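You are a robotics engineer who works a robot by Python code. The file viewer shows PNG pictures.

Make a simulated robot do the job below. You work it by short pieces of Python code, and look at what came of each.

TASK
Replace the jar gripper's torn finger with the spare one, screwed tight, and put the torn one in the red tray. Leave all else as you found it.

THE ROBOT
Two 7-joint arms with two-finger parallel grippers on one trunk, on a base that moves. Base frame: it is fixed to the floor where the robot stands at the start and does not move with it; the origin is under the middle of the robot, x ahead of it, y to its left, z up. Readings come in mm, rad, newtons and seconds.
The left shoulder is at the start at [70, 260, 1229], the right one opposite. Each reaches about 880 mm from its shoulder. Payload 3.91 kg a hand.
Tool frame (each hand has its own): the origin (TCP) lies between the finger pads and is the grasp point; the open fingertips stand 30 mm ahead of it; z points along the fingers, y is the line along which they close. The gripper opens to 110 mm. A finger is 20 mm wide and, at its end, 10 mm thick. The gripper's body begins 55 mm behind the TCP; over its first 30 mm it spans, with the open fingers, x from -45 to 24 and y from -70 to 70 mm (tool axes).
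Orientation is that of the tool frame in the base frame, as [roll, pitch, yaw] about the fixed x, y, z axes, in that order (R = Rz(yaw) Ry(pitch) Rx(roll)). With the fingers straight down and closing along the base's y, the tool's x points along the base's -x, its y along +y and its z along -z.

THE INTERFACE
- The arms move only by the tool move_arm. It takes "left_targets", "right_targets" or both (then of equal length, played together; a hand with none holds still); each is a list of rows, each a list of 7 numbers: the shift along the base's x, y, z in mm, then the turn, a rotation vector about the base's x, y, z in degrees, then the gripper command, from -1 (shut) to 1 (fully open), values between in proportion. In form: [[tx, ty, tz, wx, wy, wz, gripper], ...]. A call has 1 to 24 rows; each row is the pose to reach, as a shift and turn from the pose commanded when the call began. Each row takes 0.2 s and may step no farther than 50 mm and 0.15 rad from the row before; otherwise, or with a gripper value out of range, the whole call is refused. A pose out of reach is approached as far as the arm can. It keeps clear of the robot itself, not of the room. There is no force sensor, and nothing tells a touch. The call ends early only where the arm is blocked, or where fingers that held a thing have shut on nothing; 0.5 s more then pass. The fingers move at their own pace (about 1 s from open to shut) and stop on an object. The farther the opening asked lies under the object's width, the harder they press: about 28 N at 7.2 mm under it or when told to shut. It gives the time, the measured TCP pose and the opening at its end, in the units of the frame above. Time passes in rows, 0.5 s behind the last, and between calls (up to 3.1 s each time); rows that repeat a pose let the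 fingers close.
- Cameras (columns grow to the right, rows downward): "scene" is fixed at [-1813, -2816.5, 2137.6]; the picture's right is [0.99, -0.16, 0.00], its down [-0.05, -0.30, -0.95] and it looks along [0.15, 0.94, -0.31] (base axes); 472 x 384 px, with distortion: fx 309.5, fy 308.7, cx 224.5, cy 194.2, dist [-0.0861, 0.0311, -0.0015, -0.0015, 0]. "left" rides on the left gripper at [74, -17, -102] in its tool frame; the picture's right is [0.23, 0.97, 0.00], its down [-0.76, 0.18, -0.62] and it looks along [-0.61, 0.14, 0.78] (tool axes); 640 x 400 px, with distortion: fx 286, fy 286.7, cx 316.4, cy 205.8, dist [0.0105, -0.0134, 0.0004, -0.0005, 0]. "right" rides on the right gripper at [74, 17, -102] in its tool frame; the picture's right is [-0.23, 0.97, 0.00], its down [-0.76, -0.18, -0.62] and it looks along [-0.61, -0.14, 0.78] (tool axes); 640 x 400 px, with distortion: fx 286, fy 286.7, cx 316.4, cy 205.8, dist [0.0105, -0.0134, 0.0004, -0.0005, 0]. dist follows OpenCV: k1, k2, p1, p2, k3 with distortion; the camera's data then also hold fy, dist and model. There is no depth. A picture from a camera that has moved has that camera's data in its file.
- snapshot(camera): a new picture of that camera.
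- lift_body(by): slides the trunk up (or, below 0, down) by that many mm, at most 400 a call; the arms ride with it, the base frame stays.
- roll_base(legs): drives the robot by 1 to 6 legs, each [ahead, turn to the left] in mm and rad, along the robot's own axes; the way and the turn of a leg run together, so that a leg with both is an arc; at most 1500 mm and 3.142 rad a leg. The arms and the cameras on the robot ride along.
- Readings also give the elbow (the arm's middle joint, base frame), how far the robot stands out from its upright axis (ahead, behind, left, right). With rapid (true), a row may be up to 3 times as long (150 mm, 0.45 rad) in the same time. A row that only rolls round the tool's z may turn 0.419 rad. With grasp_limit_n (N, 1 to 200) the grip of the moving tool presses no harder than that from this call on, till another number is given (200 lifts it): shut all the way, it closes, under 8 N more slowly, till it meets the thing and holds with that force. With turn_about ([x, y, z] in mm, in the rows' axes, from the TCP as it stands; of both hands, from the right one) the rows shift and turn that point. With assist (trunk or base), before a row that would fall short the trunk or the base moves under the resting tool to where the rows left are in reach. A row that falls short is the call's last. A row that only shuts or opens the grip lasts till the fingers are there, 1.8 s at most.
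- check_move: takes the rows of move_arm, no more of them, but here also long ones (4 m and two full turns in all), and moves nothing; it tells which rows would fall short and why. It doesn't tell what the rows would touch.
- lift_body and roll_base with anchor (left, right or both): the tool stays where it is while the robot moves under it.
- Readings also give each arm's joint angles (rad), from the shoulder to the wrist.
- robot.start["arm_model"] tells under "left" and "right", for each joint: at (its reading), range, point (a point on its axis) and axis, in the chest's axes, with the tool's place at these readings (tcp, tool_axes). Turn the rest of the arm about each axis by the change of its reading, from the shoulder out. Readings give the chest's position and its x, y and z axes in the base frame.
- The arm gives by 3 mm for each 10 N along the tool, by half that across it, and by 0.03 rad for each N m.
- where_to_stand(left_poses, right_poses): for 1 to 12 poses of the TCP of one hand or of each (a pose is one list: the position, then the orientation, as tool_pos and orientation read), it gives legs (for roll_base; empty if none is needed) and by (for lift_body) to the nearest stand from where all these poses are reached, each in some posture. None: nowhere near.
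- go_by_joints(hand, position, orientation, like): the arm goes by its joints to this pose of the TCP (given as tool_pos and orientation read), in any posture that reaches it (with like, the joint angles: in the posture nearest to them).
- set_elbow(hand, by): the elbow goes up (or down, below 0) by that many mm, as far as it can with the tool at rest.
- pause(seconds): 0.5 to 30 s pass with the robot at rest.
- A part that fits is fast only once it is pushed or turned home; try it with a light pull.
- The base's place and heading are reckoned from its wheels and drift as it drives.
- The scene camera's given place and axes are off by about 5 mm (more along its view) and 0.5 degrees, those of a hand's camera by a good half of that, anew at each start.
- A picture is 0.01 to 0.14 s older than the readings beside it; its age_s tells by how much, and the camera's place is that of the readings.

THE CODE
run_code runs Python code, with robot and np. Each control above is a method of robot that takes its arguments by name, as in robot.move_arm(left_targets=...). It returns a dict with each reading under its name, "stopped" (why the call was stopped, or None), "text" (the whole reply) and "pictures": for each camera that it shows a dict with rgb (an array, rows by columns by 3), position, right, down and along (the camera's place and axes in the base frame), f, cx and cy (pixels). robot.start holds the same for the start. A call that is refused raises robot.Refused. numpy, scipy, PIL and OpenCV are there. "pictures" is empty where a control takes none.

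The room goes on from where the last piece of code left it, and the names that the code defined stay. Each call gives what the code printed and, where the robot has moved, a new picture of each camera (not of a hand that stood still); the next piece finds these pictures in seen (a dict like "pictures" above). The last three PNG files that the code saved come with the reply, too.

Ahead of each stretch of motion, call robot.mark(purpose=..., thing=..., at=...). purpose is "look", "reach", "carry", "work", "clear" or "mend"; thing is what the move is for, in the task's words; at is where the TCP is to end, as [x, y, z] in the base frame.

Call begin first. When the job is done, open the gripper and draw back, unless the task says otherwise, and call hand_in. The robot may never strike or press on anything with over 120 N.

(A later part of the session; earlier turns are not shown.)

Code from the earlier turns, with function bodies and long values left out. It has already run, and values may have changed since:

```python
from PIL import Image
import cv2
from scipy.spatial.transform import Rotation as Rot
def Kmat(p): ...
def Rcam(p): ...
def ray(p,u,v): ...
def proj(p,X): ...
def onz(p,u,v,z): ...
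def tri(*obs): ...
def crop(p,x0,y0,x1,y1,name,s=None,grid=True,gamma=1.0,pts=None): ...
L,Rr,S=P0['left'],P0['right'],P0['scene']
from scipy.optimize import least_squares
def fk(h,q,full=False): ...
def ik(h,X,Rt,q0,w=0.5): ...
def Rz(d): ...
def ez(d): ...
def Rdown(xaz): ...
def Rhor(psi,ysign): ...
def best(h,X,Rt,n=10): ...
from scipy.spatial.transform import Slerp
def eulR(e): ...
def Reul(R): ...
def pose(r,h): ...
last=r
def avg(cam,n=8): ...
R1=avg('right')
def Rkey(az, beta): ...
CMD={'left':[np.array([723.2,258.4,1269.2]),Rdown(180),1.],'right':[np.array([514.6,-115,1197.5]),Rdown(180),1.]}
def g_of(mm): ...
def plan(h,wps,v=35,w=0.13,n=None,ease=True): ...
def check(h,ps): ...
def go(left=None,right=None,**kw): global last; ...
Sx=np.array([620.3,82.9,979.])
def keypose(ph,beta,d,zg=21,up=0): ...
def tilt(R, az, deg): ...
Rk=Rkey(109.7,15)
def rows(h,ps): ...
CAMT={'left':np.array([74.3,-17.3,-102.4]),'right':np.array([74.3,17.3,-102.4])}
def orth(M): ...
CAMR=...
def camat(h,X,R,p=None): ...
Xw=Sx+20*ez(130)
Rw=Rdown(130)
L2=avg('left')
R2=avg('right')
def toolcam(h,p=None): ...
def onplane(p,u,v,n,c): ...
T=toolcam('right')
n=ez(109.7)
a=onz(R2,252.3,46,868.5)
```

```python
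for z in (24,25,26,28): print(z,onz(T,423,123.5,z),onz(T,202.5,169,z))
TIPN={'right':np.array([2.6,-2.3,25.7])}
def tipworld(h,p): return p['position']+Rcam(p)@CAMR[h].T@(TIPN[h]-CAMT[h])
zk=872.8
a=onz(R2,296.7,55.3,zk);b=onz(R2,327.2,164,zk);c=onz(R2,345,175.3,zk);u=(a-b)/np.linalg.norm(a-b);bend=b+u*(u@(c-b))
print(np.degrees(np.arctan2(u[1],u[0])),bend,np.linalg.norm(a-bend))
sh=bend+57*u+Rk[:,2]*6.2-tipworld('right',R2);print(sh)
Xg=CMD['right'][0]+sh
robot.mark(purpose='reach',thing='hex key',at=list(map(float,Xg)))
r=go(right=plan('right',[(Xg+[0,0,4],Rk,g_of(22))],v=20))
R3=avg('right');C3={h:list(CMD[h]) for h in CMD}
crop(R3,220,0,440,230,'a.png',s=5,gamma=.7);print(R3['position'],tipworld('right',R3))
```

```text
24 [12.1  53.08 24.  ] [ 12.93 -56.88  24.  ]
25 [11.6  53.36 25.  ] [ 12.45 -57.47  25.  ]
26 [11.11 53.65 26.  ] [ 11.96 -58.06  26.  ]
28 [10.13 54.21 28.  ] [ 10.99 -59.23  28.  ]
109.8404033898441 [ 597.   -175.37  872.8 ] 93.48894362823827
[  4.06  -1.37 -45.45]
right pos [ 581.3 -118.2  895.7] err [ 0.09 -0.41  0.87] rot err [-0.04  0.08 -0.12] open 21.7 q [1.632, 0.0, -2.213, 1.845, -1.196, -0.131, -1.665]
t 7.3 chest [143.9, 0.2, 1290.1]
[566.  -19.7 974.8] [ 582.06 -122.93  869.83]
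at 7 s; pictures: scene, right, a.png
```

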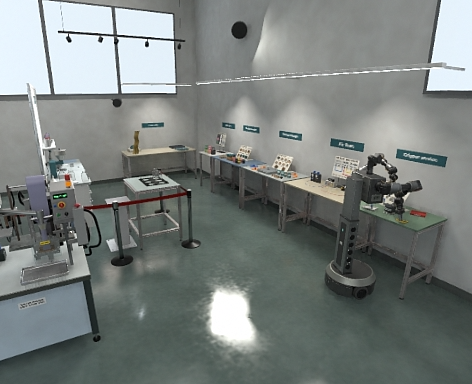

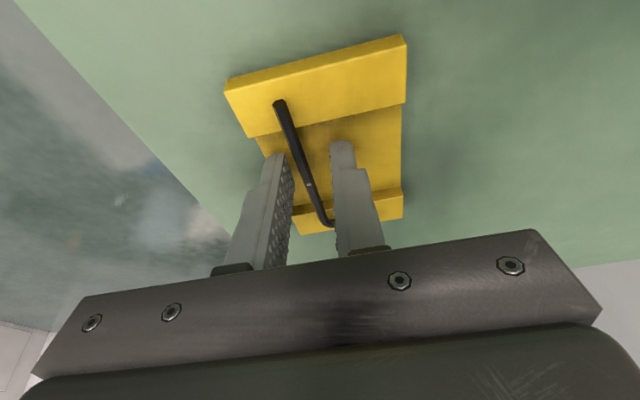

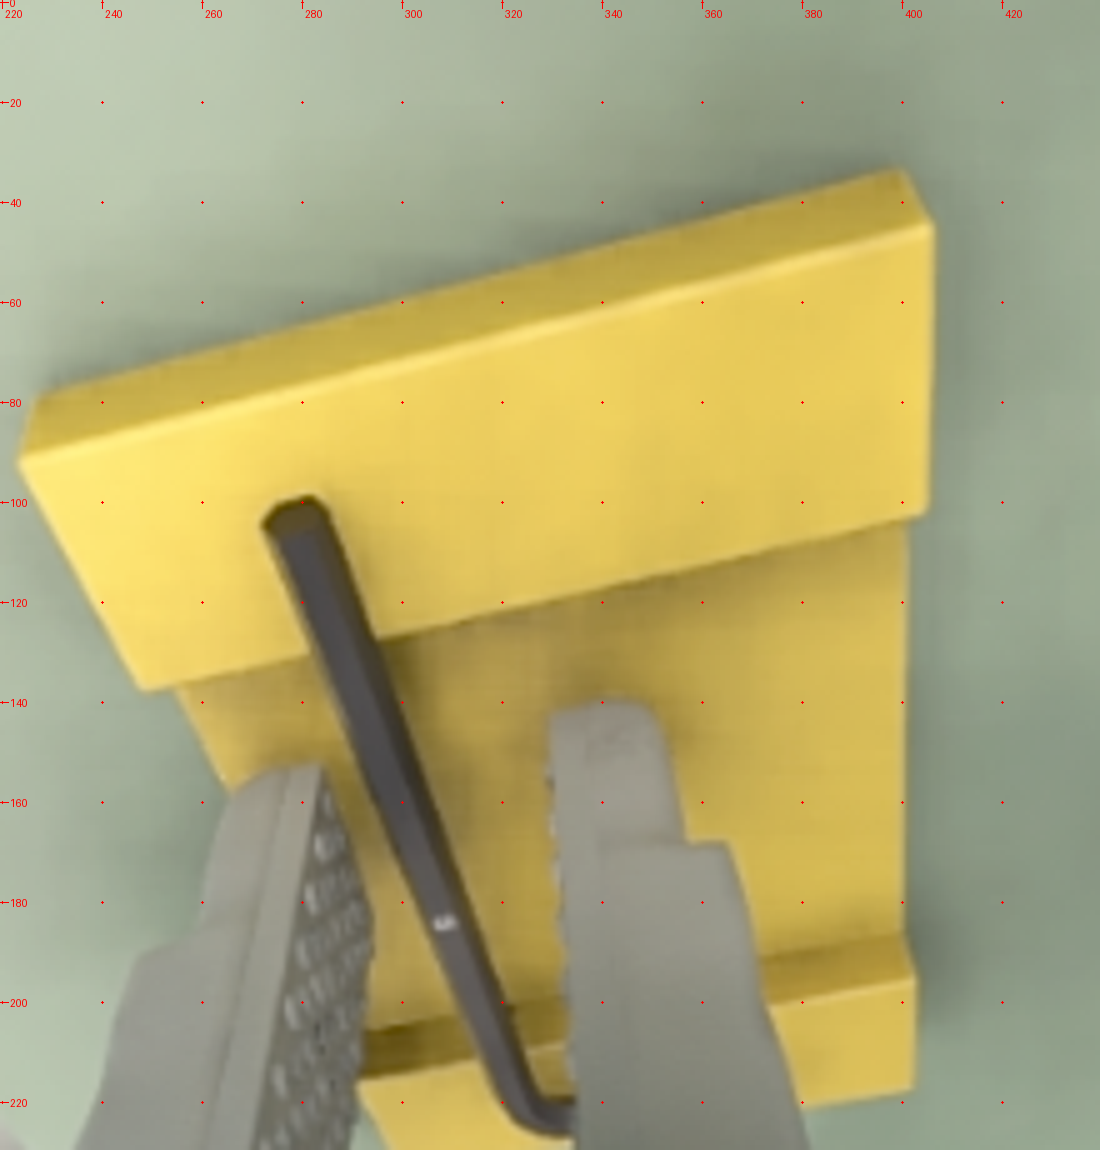

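```python
print(last['text'])
for z in (868.5,870.3,872):
    a=onz(R3,223.3,92,z);b=onz(R3,406.3,44.3,z);c=onz(R3,402.5,195,z);print(z,a,b,c,np.linalg.norm(a-b),np.linalg.norm(b-c))
    a=onz(R2,252.3,46,z);b=onz(R2,399.3,5.5,z);c=onz(R2,398.5,149.5,z);print('   R2',a,b,c,np.linalg.norm(a-b),np.linalg.norm(b-c))
a=onz(R3,278.7,102.5,zk);b=onz(R3,319.7,209.5,zk);print(a,b)
u=(a-b)/np.linalg.norm(a-b);bend=a-93.3*u
print(np.degrees(np.arctan2(u[1],u[0])),bend+57*u+Rk[:,2]*6.2-tipworld('right',R3))
L3=avg('left');print(L3['position'],L2['position'],cv2.phaseCorrelate(L2['f32'][0:180,260:420,1],L3['f32'][0:180,260:420,1]))
```

```text
time_s: 7.3
left_tool_pos: [594.9, 116.9, 1107.6]
left_orientation: [-3.139, -0.001, 2.266]
left_opening: 78.8
left_joint angles: [2.114, 0.267, -2.039, 2.051, -1.058, 0.326, 2.442]
left_elbow: [539.9, 332.6, 1468.8]
right_tool_pos: [581.3, -118.2, 895.7]
right_orientation: [-3.14, 0.262, 1.913]
right_opening: 21.7
right_joint angles: [1.632, 0.0, -2.213, 1.845, -1.196, -0.131, -1.665]
right_elbow: [590.9, -237.9, 1294.6]
right joints allow a turn about the tool's z of: [4.712, -1.396]
trunk travel left (down, up): [-798.0, 142.0]
robot x, y, heading: [144.8, 0.4, -0.003]
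stands out: [511.0, 284.0, 406.0, 329.0]
chest position: [143.9, 0.2, 1290.1]
chest axes: [[1.0, -0.0011, -0.0002], [0.0011, 1.0, -0.0001], [0.0002, 0.0001, 1.0]]
868.5 [543.24 -87.27 868.5 ] [610.32 -62.67 868.5 ] [ 640.91 -147.39  868.5 ] 71.44924690836439 90.07186895258094
   R2 [543.51 -87.06 868.5 ] [610.49 -62.86 868.5 ] [ 641.15 -147.81  868.5 ] 71.21693631944058 90.3200629761713
870.3 [543.62 -86.12 870.3 ] [609.57 -61.94 870.3 ] [ 639.64 -145.22  870.3 ] 70.23938195601194 88.54666326947053
   R2 [543.68 -86.22 870.3 ] [609.85 -62.32 870.3 ] [ 640.14 -146.24  870.3 ] 70.35311903254711 89.22453660584043
872 [543.99 -85.04 872.  ] [608.86 -61.25 872.  ] [ 638.44 -143.18  872.  ] 69.09673172323471 87.10619123542162
   R2 [543.85 -85.43 872.  ] [609.25 -61.8  872.  ] [ 639.19 -144.76  872.  ] 69.53729159492542 88.18987281163898
[565.15 -87.28 872.8 ] [ 591.08 -158.52  872.8 ]
109.99815212187788 [-3.96  0.03 -3.02]
[ 534.1  162.7 1210.4] [ 533.8  162.2 1210.4] ((-0.6615906455702572, 0.11943102139369444), 0.9792524737781948)
at 7 s; pictures: none, as the robot has not moved
```

```python
Xg=CMD['right'][0]+[-3.9,-0.9,-4.1]
robot.mark(purpose='reach',thing='hex key',at=list(map(float,Xg)))
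pr=plan('right',[(Xg,Rk,g_of(15))],n=2)+[(Xg,Rk,g_of(15)),(Xg,Rk,-1)]
r=go(right=pr)
R4=avg('right');C4={h:list(CMD[h]) for h in CMD};r4=r
crop(R4,220,0,440,230,'a.png',s=5,gamma=.7);print(R4['position'],tipworld('right',R4))
```

```text
right pos [ 576.2 -118.   892.4] err [-1.11  0.69  1.67] rot err [-0.14 -0.14 -0.07] open 4.6 q [1.627, -0.002, -2.215, 1.859, -1.199, -0.143, -1.648]
t 8.5 chest [142.9, 0.4, 1289.2]
[560.6 -20.3 974.5] [ 576.79 -123.51  869.52]
at 9 s; pictures: scene, right, a.png
```

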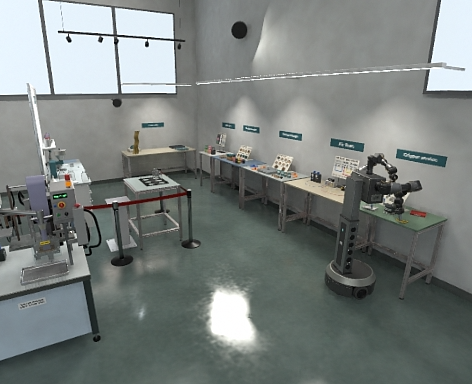

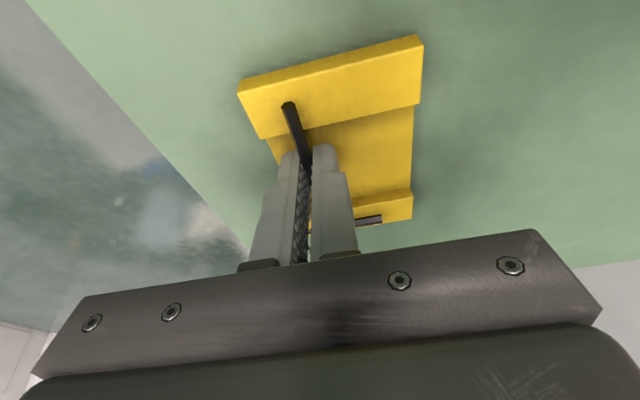

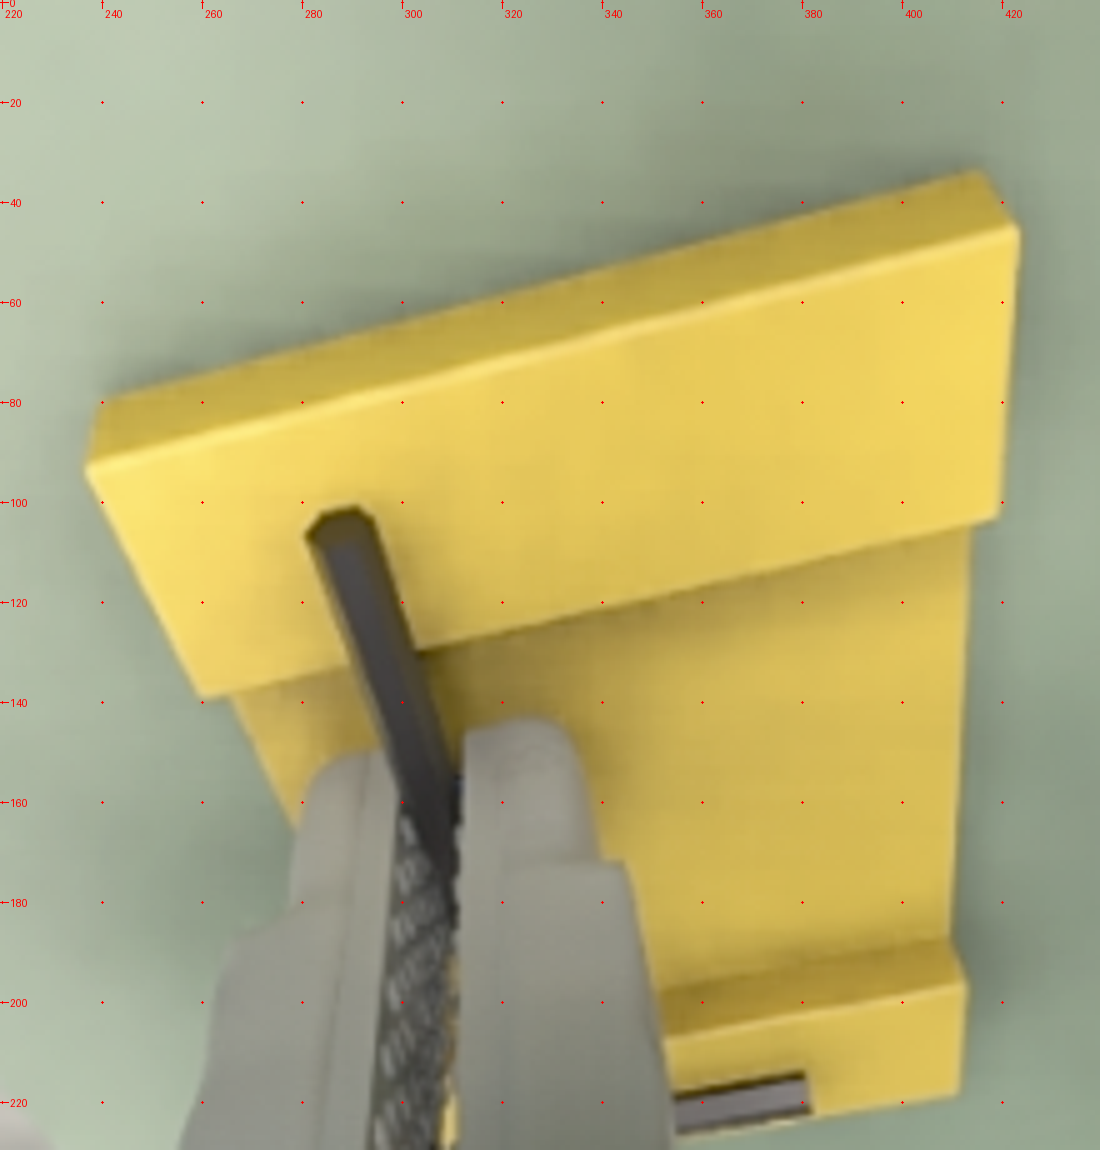

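```python
def track(pa,pb,pts,guess=(0,0),win=15):
    a=cv2.cvtColor(pa['rgb'],cv2.COLOR_RGB2GRAY);b=cv2.cvtColor(pb['rgb'],cv2.COLOR_RGB2GRAY)
    a=pa['rgb'][...,2].copy();b=pb['rgb'][...,2].copy()
    p0=np.array(pts,np.float32).reshape(-1,1,2);p1=(p0+np.array(guess,np.float32).reshape(-1,1,2)).astype(np.float32)
    p1,st,e=cv2.calcOpticalFlowPyrLK(a,b,p0,p1,winSize=(win,win),maxLevel=0,flags=cv2.OPTFLOW_USE_INITIAL_FLOW);return p1[:,0]
pts=[(223.3,92),(406.3,44.3),(402.5,195),(248,137.5),(405.3,102),(402.3,217.3)]
q=track(R3,R4,pts,[(13,1),(17,1),(10,1),(11,1),(14,1),(9,1)]);print(q)
W=np.array([onz(R3,*uv,869) for uv in pts])
def f(d):
    p=dict(R3);p['position']=R3['position']+d;return (proj(p,W)-q).ravel()
s=least_squares(f,np.zeros(3));print(s.x,s.fun)
print(robot.snapshot(camera='right')['pictures']['right']['position'],seen['right']['position'])
R4b=avg('right');print(track(R4,R4b,q)-q)
print(onz(R4,287.8,104.5,871.5),onz(R4,381,218,871.5))
```

```text
[[236.33  93.35]
 [422.69  45.05]
 [411.99 195.95]
 [259.3  139.46]
 [417.91 103.41]
 [411.8  217.71]]
[-5.29 -0.84 -1.45] [ 0.15 -0.15 -0.41  0.2  -0.05  0.32  0.15 -0.64  0.87 -0.23 -1.03  0.83]
[560.6 -20.3 974.5] [560.6 -20.3 974.5]
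[[ 0.12 -0.08]
 [-0.13  0.02]
 [-0.16 -0.02]
 [ 0.21 -0.09]
 [-0.21  0.01]
 [-0.15 -0.16]]
[563.58 -89.1  871.5 ] [ 627.66 -168.38  871.5 ]
at 9 s; pictures: none, as the robot has not moved
```

```python
from scipy.spatial import cKDTree
def boxpts(lo,hi,st=4):
    g=[np.linspace(a,b,max(2,int((b-a)/st)+1)) for a,b in zip(lo,hi)];P=np.stack(np.meshgrid(*g,indexing='ij'),-1).reshape(-1,3)
    return P[((np.abs(P-lo)<1e-6)|(np.abs(P-hi)<1e-6)).any(1)]
def cylpts(r,z0,z1,st=5):
    return np.array([[rr*np.cos(a),rr*np.sin(a),z] for z in np.linspace(z0,z1,int((z1-z0)/st)+2) for rr in ([r] if z0<z<z1 else np.arange(r,0,-st)) for a in np.linspace(0,2*np.pi,int(6.3*rr/st)+4)])
HB={h:np.vstack([boxpts([-45,-70,-85],[24,70,-55],6),boxpts([-45,-70,-125],[35,70,-85],8),cylpts(48,-235,-125,8),boxpts([-17,-17,-28],[17,17,3],5)@CAMR[h].T+CAMT[h]]) for h in CAMT}
def handpts(h,X,R,g,extra=None):
    o=max((g+1)*27.5,2.5);P=[HB[h],boxpts([-10,o,-55],[10,o+14,30]),boxpts([-10,-o-14,-55],[10,-o,30])]
    if extra is not None:P.append(extra)
    return np.vstack(P)@R.T+X
JC=np.array([626.2,118.0,0]);JA=-99.5
def jarpts(skip=False):
    P=[cylpts(60,859,954)+JC]
    for k in range(3):
        B=[boxpts([14,-12,954],[88,12,965])]
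        if not(skip and k==0): B+=[boxpts([25,-11,965],[88,11,973]),boxpts([74,-11,973],[88,11,1020]),boxpts([70,-12.5,985],[74,12.5,1023]),boxpts([70,-12.5,1019],[88,12.5,1023])]
        P.append(np.vstack(B)@Rz(JA+120*k).T+JC)
    return np.vstack(P)
JT=cKDTree(jarpts())
ut=np.array([np.cos(np.radians(15)),0,-np.sin(np.radians(15))]);KB=np.array([0,0,24.])-57*ut;KT=KB+[0,34.4,0]
KP=np.vstack([np.linspace(KB,KT,10),np.linspace(KB,KB+93*ut,24)])
def clear(h,ps,extra=None,other=None,tree=None):
    o='left' if h=='right' else 'right';out=[]
    for i,(X,R,g) in enumerate(ps):
        P=handpts(h,X,R,g,extra);op=CMD[o] if other is None else other[min(i,len(other)-1)]
        out.append([(tree or JT).query(P)[0].min(),P[:,2].min()-859,cKDTree(handpts(o,*op)).query(P)[0].min()])
    print(h,'clearance jar/table/other hand');print(np.array(out).T.round().astype(int))
def kpose(ph,tip):
    R=Rhor(ph+105,-1);return np.array(tip)-R@KT,R
Xk=CMD['right'][0].copy()
Xh,Rh=kpose(-35,Sx+[0,0,14])
sl=Slerp([0,1],Rot.from_matrix([Rk,Rh]))
wp=[(Xk+[0,0,40],Rk,-1),([595,-125,1000],sl(.45).as_matrix(),-1),([625,-50,1030],sl(.92).as_matrix(),-1),(Xh+[15,-25,5],Rh,-1),(Xh,Rh,-1)]
pr=plan('right',wp);print(len(pr),Xh)
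pl=plan('left',[(Xw,Rw,g_of(80))],n=8)
clear('right',pr,KP,pl);clear('left',pl);check('right',pr)
```

```text
25 [ 658.78   27.65 1027.4 ]
right clearance jar/table/other hand
[[ 34  30  35  52  69  84  97 111 119 119 120 120 120 118 112 104  95  86  77  67  50  26   1  22  20]
 [ 20  44  57  61  64  66  68  68  69  71  72  75  78  82  87  92  97 103 103 102 101 102 103 102  98]
 [ 62  55  65  68  56  58  74  94 112 129 135 138 140 134 126 117 108 100  92  82  67  50  48  49  31]]
left clearance jar/table/other hand
[[ 65  56  47  39  32  28  25  24]
 [213 203 193 183 173 163 153 148]
 [ 73  65  57  50  44  41  39  37]]
right every row is in reach
at 9 s; pictures: scene
```

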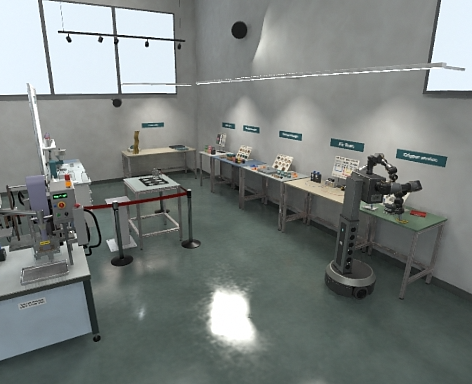

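```python
wp=[(Xk+[0,0,40],Rk,-1),([605,-125,1000],sl(.45).as_matrix(),-1),([665,-50,1045],sl(.92).as_matrix(),-1),(Xh+[22,-15,12],Rh,-1),(Xh,Rh,-1)]
pr=plan('right',wp,n=24)
dense=plan('right',wp,n=80);m=[JT.query(handpts('right',*p,KP))[0].min() for p in dense];print(np.round(m[-20:]))
assert min(m)>12
robot.mark(purpose='carry',thing='hex key',at=list(map(float,Xh)))
r=go(left=pl,right=pr)
L5=avg('left',12);R5=avg('right',12);C5={h:list(CMD[h]) for h in CMD};r5=r
crop(L5,220,60,440,250,'a.png',s=6,gamma=.7);crop(R5,240,80,480,260,'b.png',s=6,gamma=.7)
print(L5['position']-camat('left',*CMD['left'][:2])['position'],R5['position']-camat('right',*CMD['right'][:2])['position'])
```

```text
[84. 80. 74. 69. 63. 57. 51. 46. 40. 34. 27. 17.  8. 10. 12. 21. 28. 28. 23. 20.]
Traceback (most recent call last):
  File "code23", line 4, in <module>
    assert min(m)>12
           ^^^^^^^^^
AssertionError
at 9 s; pictures: none, as the robot has not moved
```

```python
wp=[(Xk+[0,0,40],Rk,-1),([612,-125,1000],sl(.45).as_matrix(),-1),([682,-45,1052],sl(.92).as_matrix(),-1),(Xh+[28,-8,16],Rh,-1),(Xh,Rh,-1)]
WPK=list(wp)
pr=plan('right',wp,n=24)
dense=plan('right',wp,n=80);m=[JT.query(handpts('right',*p,KP))[0].min() for p in dense];print(np.round(m[-20:]))
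clear('right',pr,KP,pl)
assert min(m)>12
robot.mark(purpose='carry',thing='hex key',at=list(map(float,Xh)))
r=go(left=pl,right=pr)
L5=avg('left',12);R5=avg('right',12);C5={h:list(CMD[h]) for h in CMD};r5=r
crop(L5,220,60,440,250,'a.png',s=6,gamma=.7);crop(R5,240,80,480,260,'b.png',s=6,gamma=.7)
print(L5['position']-camat('left',*CMD['left'][:2])['position'],R5['position']-camat('right',*CMD['right'][:2])['position'])
```

```text
[77. 71. 66. 60. 55. 50. 45. 40. 35. 31. 24. 19. 18. 19. 27. 34. 36. 30. 23. 20.]
right clearance jar/table/other hand
[[ 34  29  37  54  71  86 100 116 118 118 119 120 118 111 105 100  94  79  60  42  25  21  31  20]
 [ 21  45  57  61  63  65  65  66  67  70  73  79  86  93 102 111 120 125 125 124 123 118 108  98]
 [ 61  55  65  68  58  65  84 105 125 132 135 139 138 131 124 119 112 105  90  77  64  49  36  31]]
left pos [ 607.6   96.9 1037.7] err [ 0.16 -1.32  0.7 ] rot err [-0.05  0.15 -0.17] open 78.8 q [1.953, 0.19, -2.084, 1.955, -1.031, 0.194, 2.417]
right pos [ 658.5   26.9 1029.4] err [-0.28 -0.75  2.  ] rot err [ 0.18  0.18 -0.23] open 4.6 q [0.81, 0.546, -1.363, 1.827, 0.04, 0.023, -0.665]
t 13.8 chest [142.9, -0.1, 1288.1]
[-1.93 -0.42  1.3 ] [-0.88  1.58  1.3 ]
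at 14 s; pictures: scene, right, left, a.png, b.png
```

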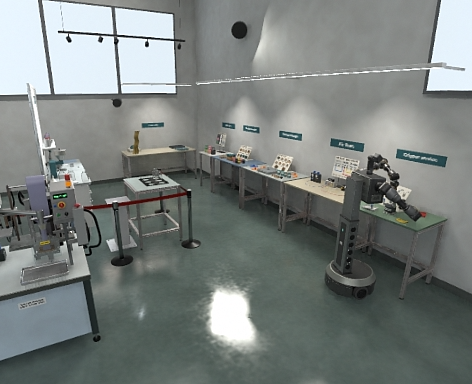

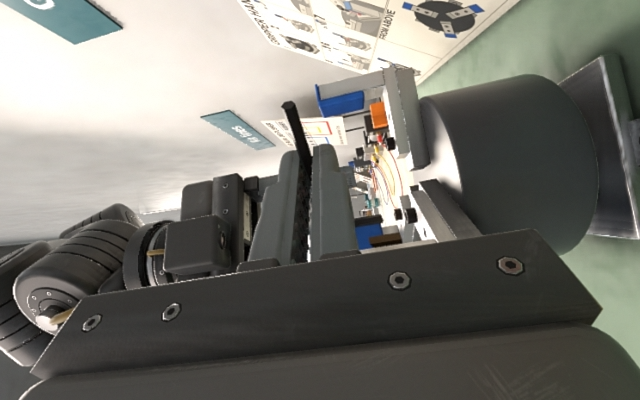

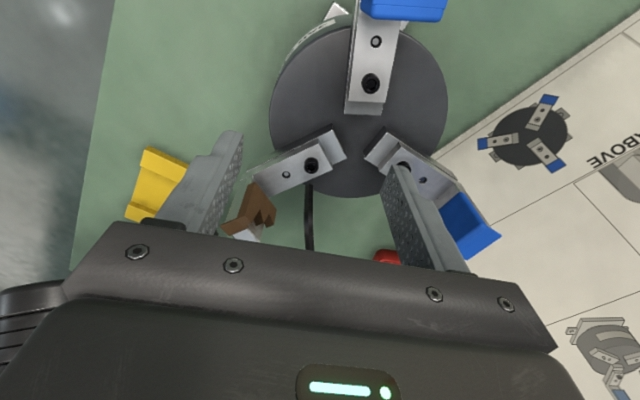

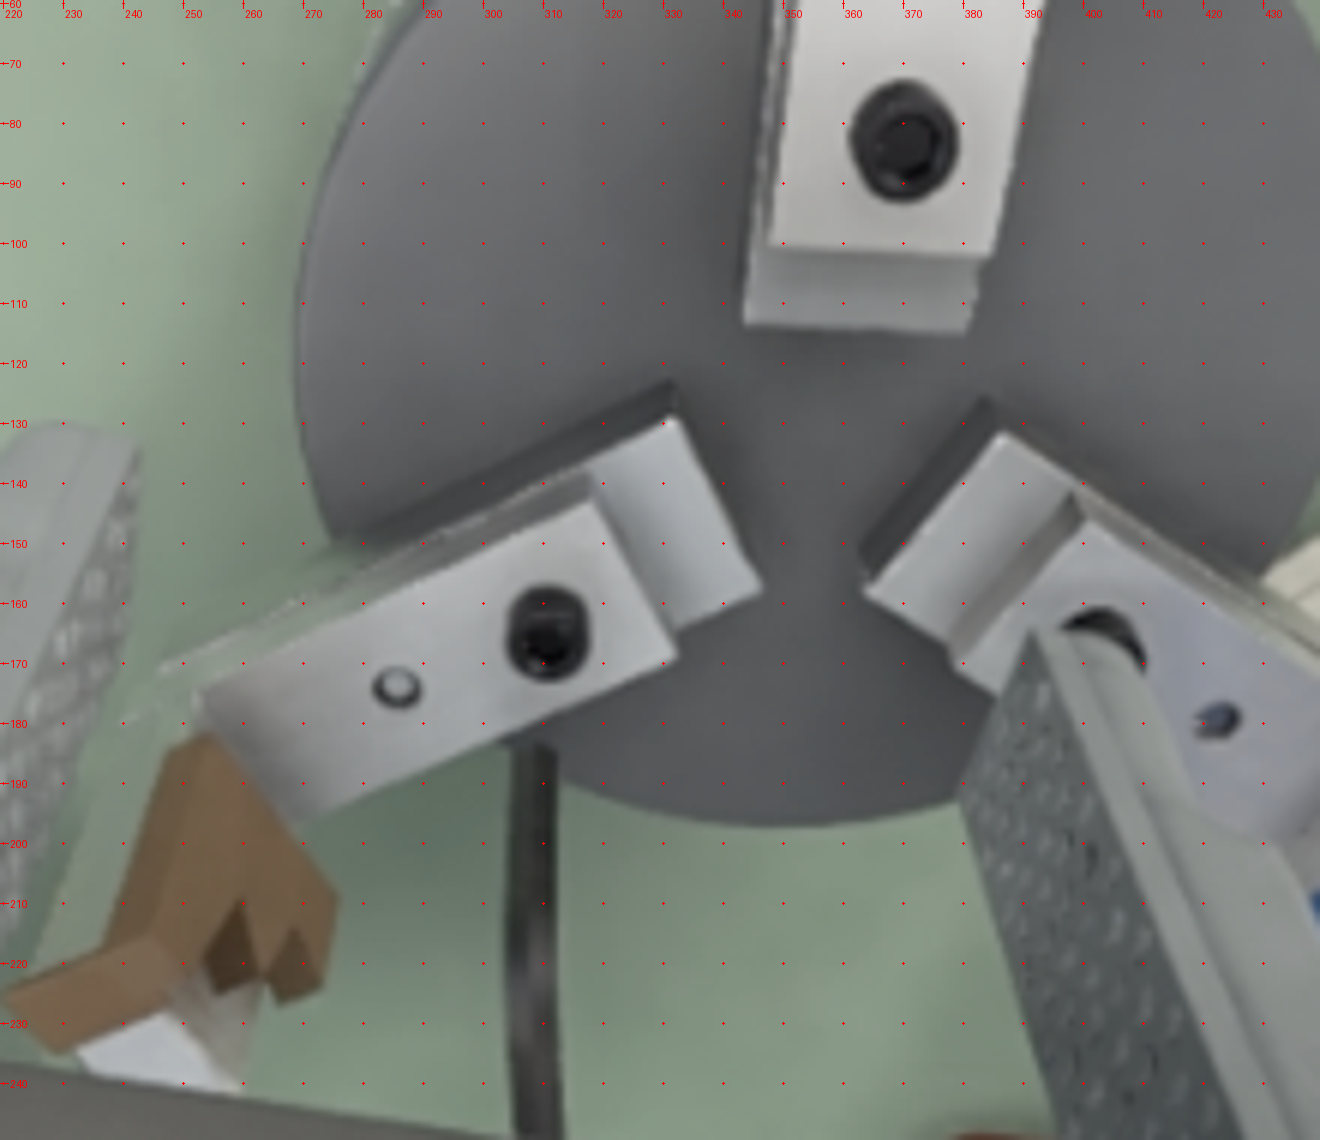

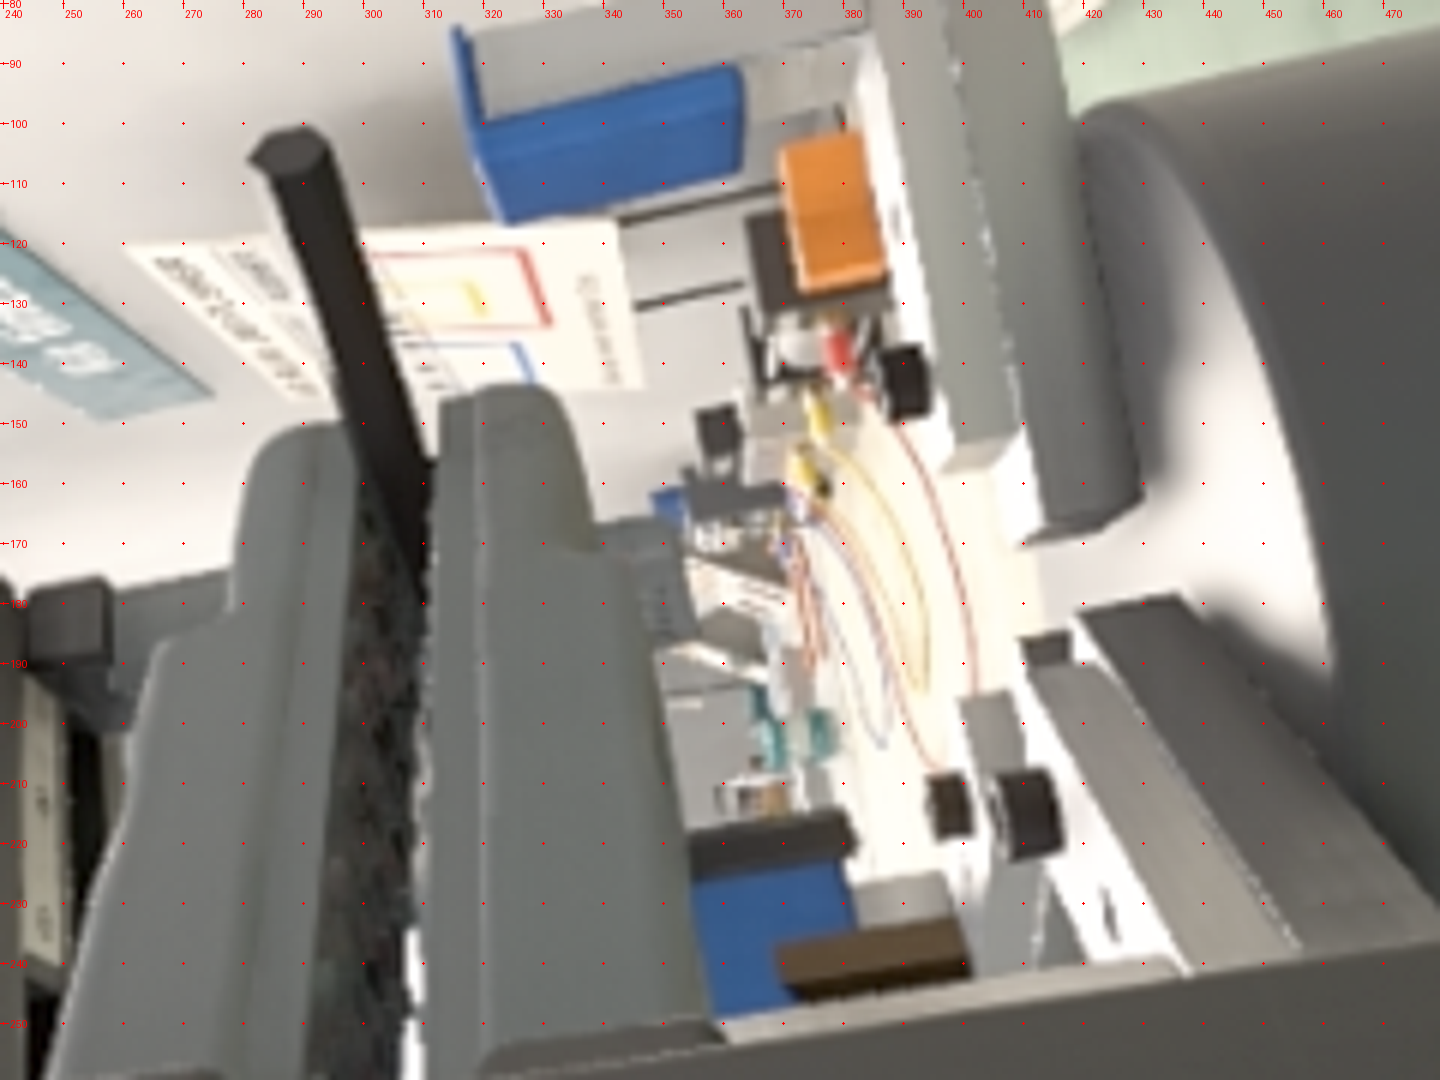

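```python
def rect(p,c,half,res,name=None,lo=0,hi=255,lines=None,e1=(1,0,0),e2=(0,1,0)):
    """top view: right=+x, up=+y"""
    n=int(2*half/res);g=(np.arange(n)+.5)*res-half
    Xg,Yg=np.meshgrid(g,-g);W=np.array(c)+Xg[...,None]*np.array(e1)+Yg[...,None]*np.array(e2)
    uv=proj(p,W.reshape(-1,3)).reshape(n,n,2).astype(np.float32)
    im=cv2.remap(p['f32'],uv[...,0],uv[...,1],cv2.INTER_LANCZOS4)
    out=np.clip((im-lo)/(hi-lo)*255,0,255).astype(np.uint8)
    if name: Image.fromarray(out).save(name)
    return out
import time;t=time.time()
L5=avg('left',40);print(time.time()-t)
print(L5['f32'][155:176,301:321].mean(2).round().astype(int))
S1,e=tri((L5,310.7,167.5),(R5,406.3,215.3));print(S1,e)
print(tri((L5,308.3,186),(R5,381.3,218.3)))
Sn,e=tri((L5,370.3,83.5),(R5,395,214));print(Sn,e)
Image.fromarray(np.hstack([rect(L5,S1,8,.025,hi=55),rect(L5,Sn,8,.025,hi=55)])).save('a.png')
crop(R5,350,190,430,240,'b.png',s=16,gamma=.6);crop(L5,285,145,335,205,'c.png',s=18,gamma=.5)
```

```text
10.040687084197998
[[153 152 150 145 143 142 142 141 139 139 139 138 137 138 137 137 137 140 143 149]
 [152 151 148 143 141 141 140 138 133 129 128 130 133 137 137 136 135 137 139 145]
 [150 148 146 143 142 139 125 103  91  82  78  84  95 115 128 135 136 136 137 142]
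 [149 146 144 143 140 118  81  47  36  31  29  33  41  62  88 115 132 135 135 138]
 [147 145 143 140 117  75  41  24  21  20  19  20  22  28  42  70 112 132 132 136]
 [144 143 140 128  83  44  30  24  22  21  21  22  23  24  26  38  83 125 132 135]
 [142 140 137 106  59  35  29  25  23  24  25  26  26  26  26  26  56 115 134 137]
 [138 137 132  91  47  31  27  31  35  36  33  33  35  34  29  24  44  99 132 137]
 [136 136 131  87  42  28  28  26  25  23  22  21  24  25  25  22  40  93 132 137]
 [136 136 129  82  36  25  23  18  15  15  15  17  26  28  22  20  36  89 133 137]
 [136 136 124  73  29  20  15   9   8   8   9  10  19  22  18  18  32  85 134 138]
 [136 134 116  62  23  17  13   6   7   8   8   8  10  12  14  18  30  82 134 138]
 [136 135 115  60  21  16  21   8   6   8   8   8   8  10  14  18  30  82 134 137]
 [135 134 121  67  23  15  13   3   4   6   7   5   3   7  17  18  35  92 136 137]
 [134 134 127  82  32  17  14  13  10   3   1   2   3  12  21  20  52 112 135 137]
 [132 132 131 105  54  20  19  31  34  18   5   7  12  18  21  33  79 126 134 137]
 [132 131 131 123  89  48  23  33  44  31  18  16  18  19  29  65 112 132 133 136]
 [133 132 132 130 122  97  62  41  30  21  14  15  26  43  71 107 131 135 134 137]
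 [134 133 132 130 130 125 115  94  68  54  51  55  73  97 123 133 136 136 136 139]
 [134 134 132 129 128 124 122 121 120 119 121 123 125 127 132 133 134 135 133 129]
 [136 135 130 126 124 122 119 119 121 123 124 125 126 128 129 129 125 115  97  79]]
[618.79  83.6  982.58] [0.77, 0.77]
(array([620.79,  80.65, 998.58]), [0.88, 0.88])
[597.78 140.18 982.32] [1.2, 1.2]
at 14 s; pictures: a.png, b.png, c.png
```

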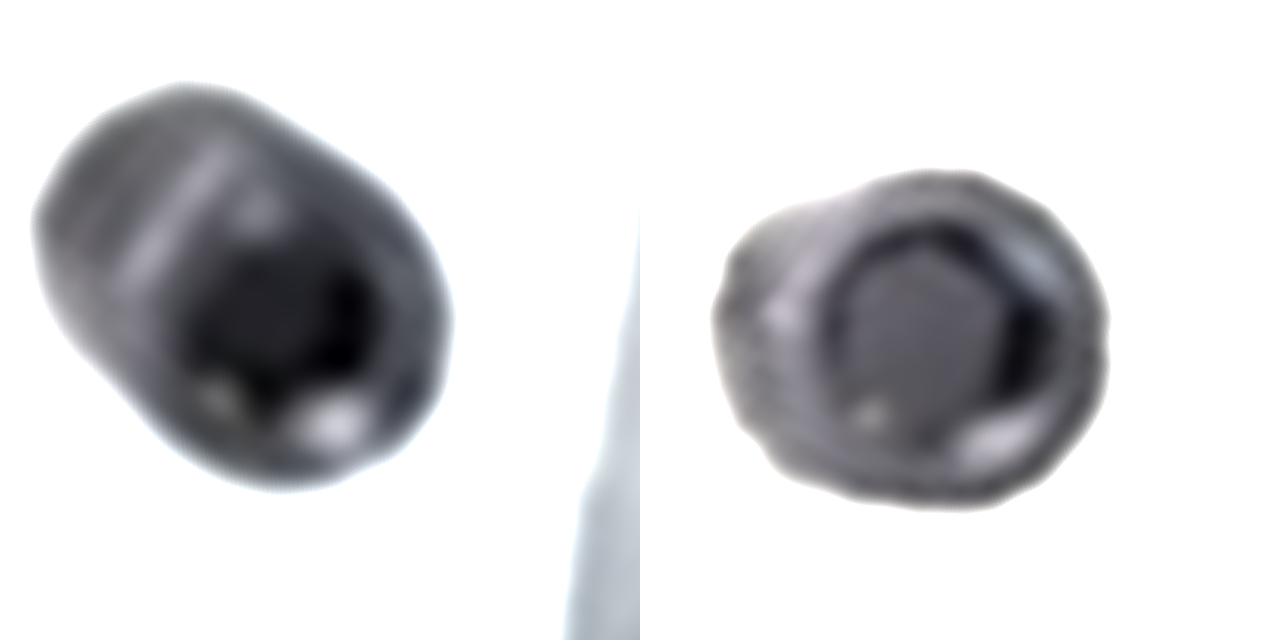

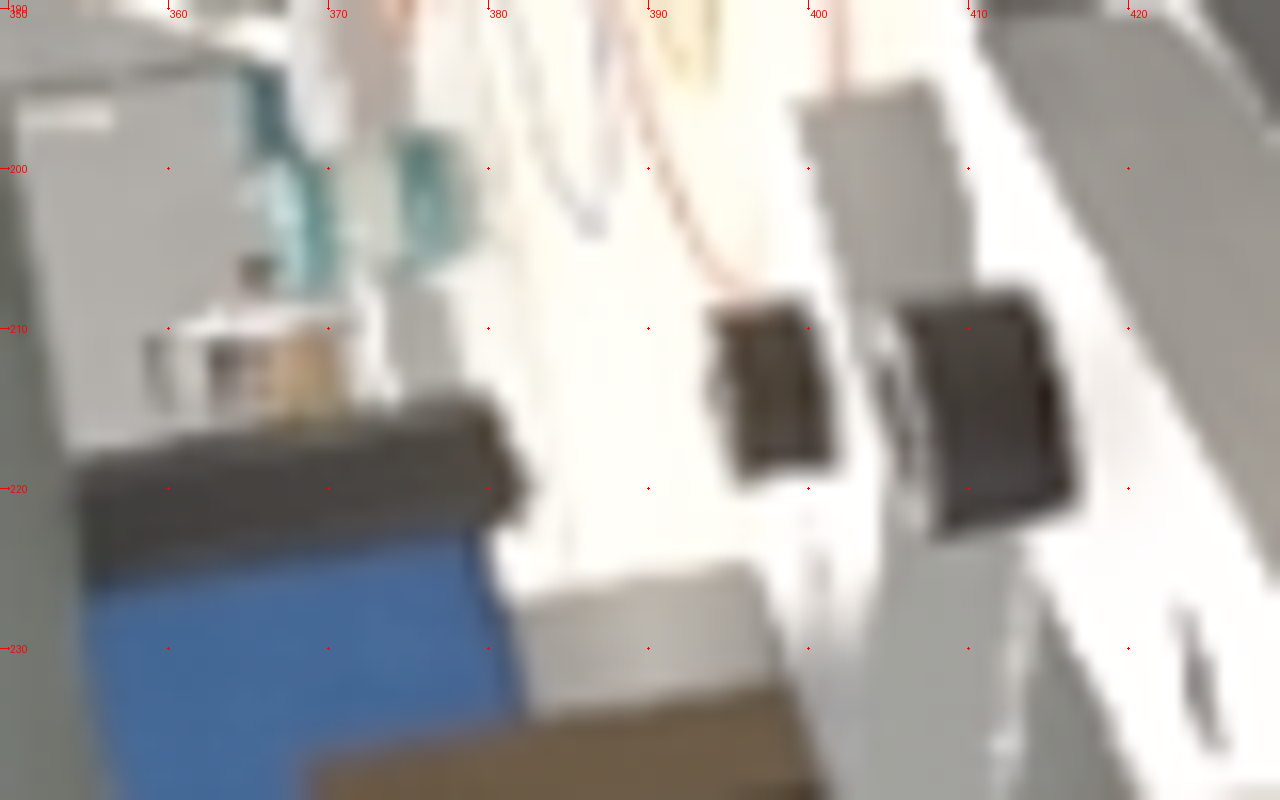

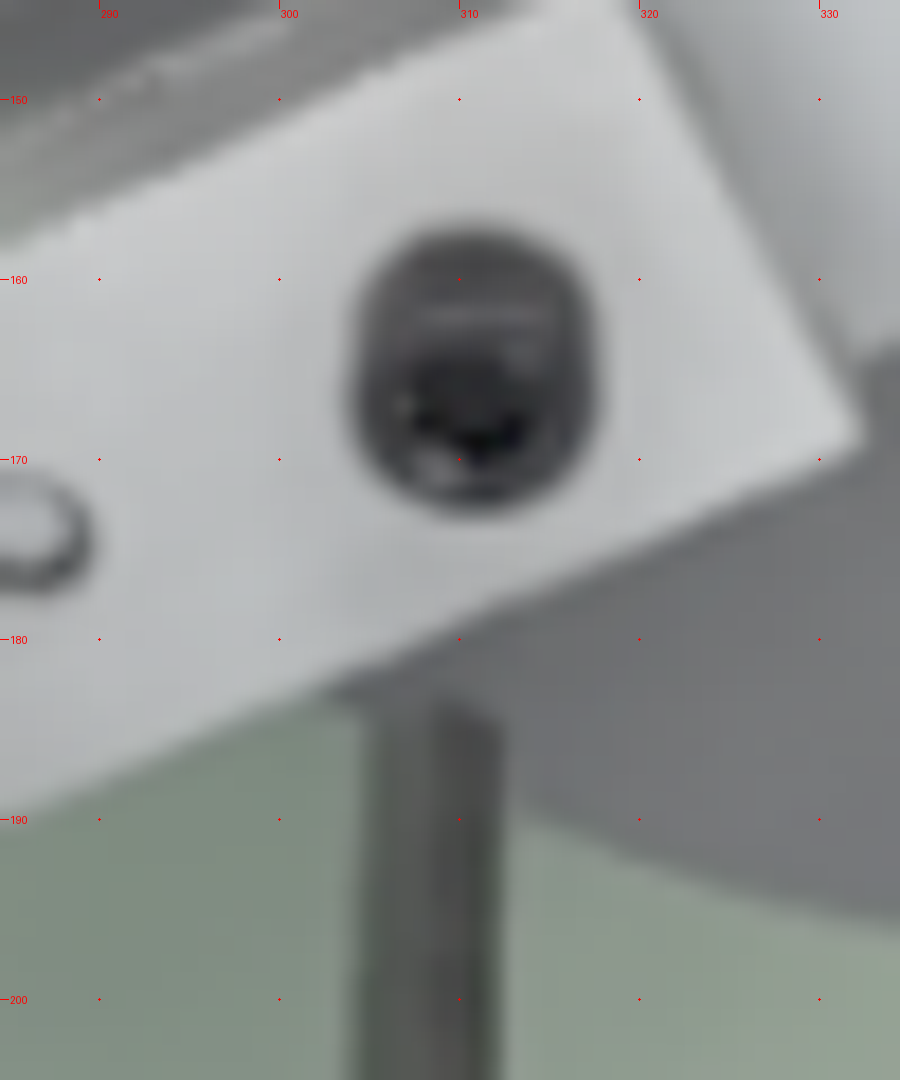

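```python
def rel(obs,S):
    """obs: (pic, uv_ref, dz_ref, uv_tip); returns tip - S, the ref being S+dz"""
    def f(D):
        out=[]
        for p,us,dz,ut_ in obs:
            o,d=ray(p,*us);Sp=o+d*((S+[0,0,dz]-o)@d)-[0,0,dz];out+=list(proj(p,Sp+D)-ut_)
        return out
    s=least_squares(f,np.zeros(3));return s.x,s.fun
S1=np.array([619.3,83.0,982.5])
D,e=rel([(L5,(310.9,165.2),-3,(308.5,187.2)),(R5,(405.6,215.9),0,(381.4,218.3))],S1);print(D,e)
def tipcmd(): return CMD['right'][0]+CMD['right'][1]@KT
Xn,Rn=kpose(-39.5,tipcmd()-D+[0,0,7])
robot.mark(purpose='carry',thing='hex key',at=list(map(float,Xn)))
r=go(right=plan('right',[(Xn,Rn,-1)],n=4))
L6=avg('left',12);R6=avg('right',12)
crop(R6,350,190,430,240,'b.png',s=16,gamma=.6);crop(L6,285,145,335,205,'c.png',s=18,gamma=.5)
```

```text
[ 2.77 -3.66 15.52] [-0.09 -0.06 -0.05 -0.09]
right pos [ 650.9   28.9 1018.5] err [-0.66  0.44 -0.38] rot err [-0.02  0.26 -0.02] open 4.6 q [0.752, 0.539, -1.361, 1.862, 0.103, -0.065, -0.726]
t 14.9 chest [143.4, 0.2, 1288.0]
at 15 s; pictures: scene, right, b.png, c.png
```

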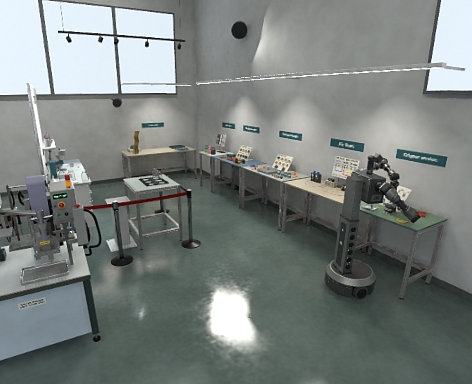

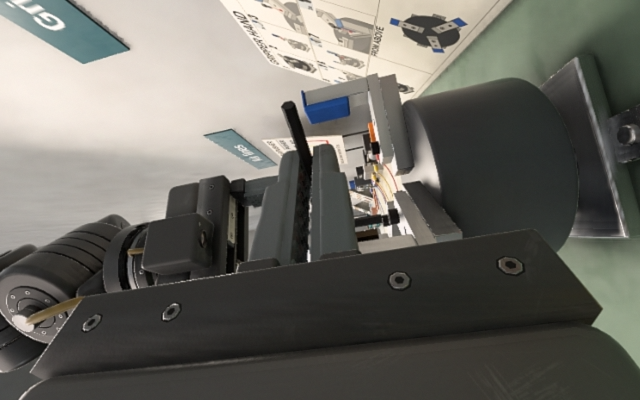

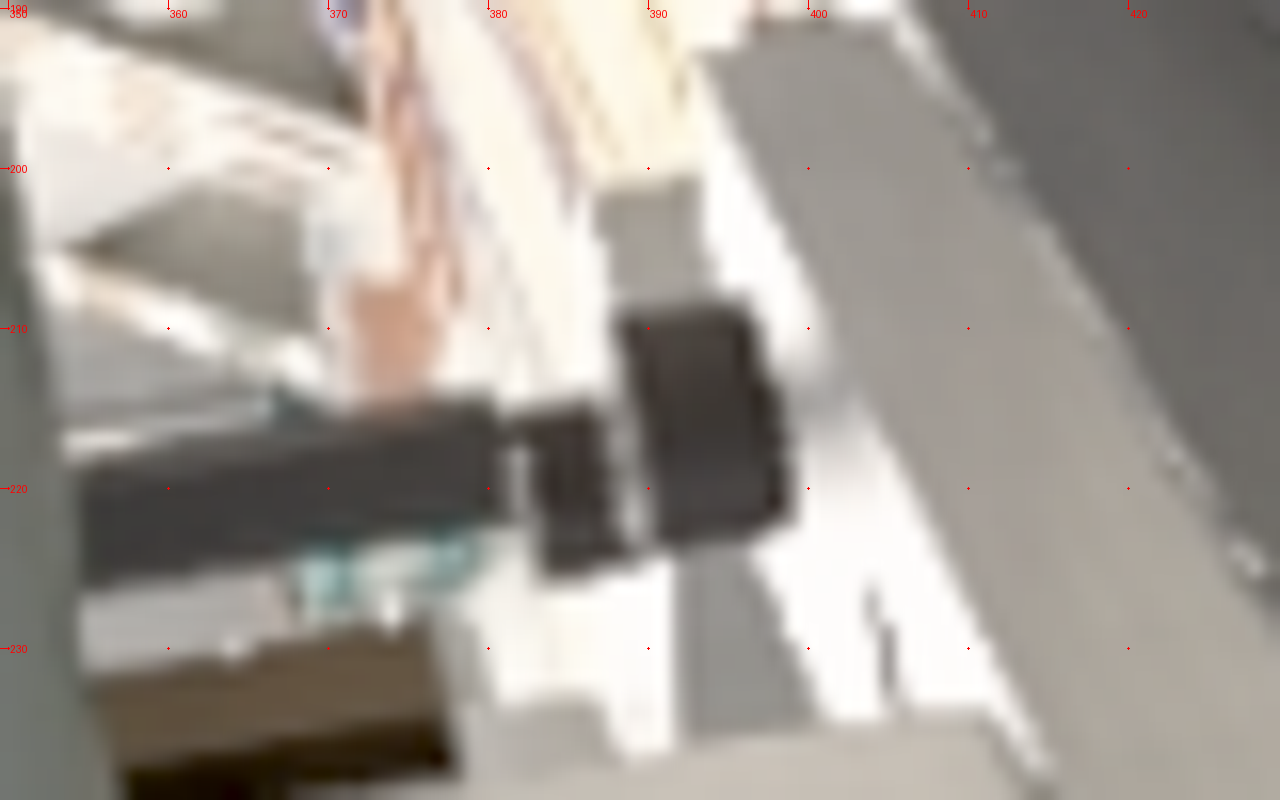

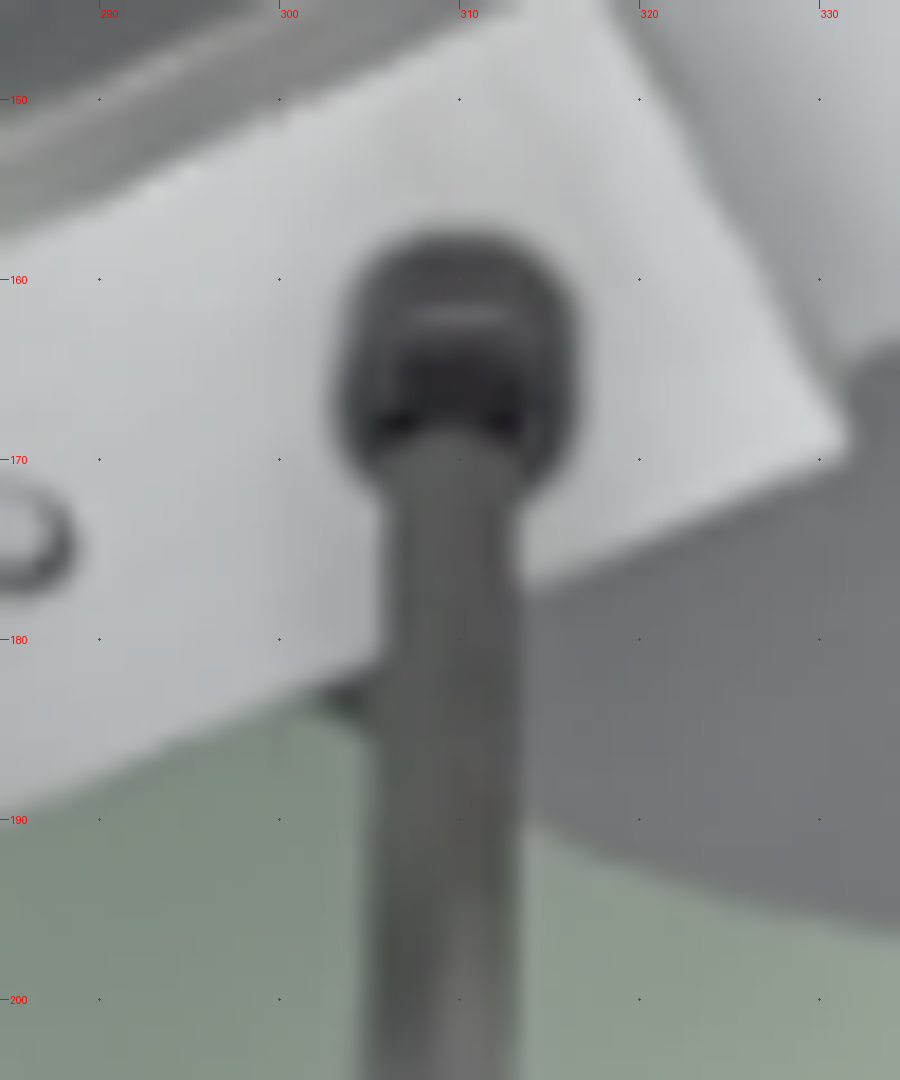

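```python
D,e=rel([(L6,(309.9,165.4),-3,(309.6,171.7)),(R6,(388.8,216.6),0,(381.2,218.3))],S1);print(D,e)
assert np.hypot(*D[:2])<1.2
t0=tipcmd()-D   # commanded tip position that is the screw's top
Xa,Rn=kpose(-39.5,t0+[0,0,1.5]);Xb,_=kpose(-39.5,t0+[0,0,-3.5])
robot.mark(purpose='work',thing='hex key into the screw',at=list(map(float,Xb)))
r=go(right=plan('right',[(Xa,Rn,-1),(Xb,Rn,-1)],n=5))
L7=avg('left',12);R7=avg('right',12)
crop(R7,350,190,430,240,'b.png',s=16,gamma=.6);crop(L7,285,145,335,205,'c.png',s=18,gamma=.5)
```

```text
[-0.19  0.03  4.85] [-0.1  -0.08 -0.06 -0.12]
right pos [ 650.4   27.8 1011.8] err [-1.34 -0.64  1.27] rot err [ 0.46  0.35 -0.14] open 4.6 q [0.738, 0.538, -1.361, 1.847, 0.113, -0.042, -0.733]
t 16.2 chest [143.4, 0.2, 1288.4]
at 16 s; pictures: scene, right, b.png, c.png
```

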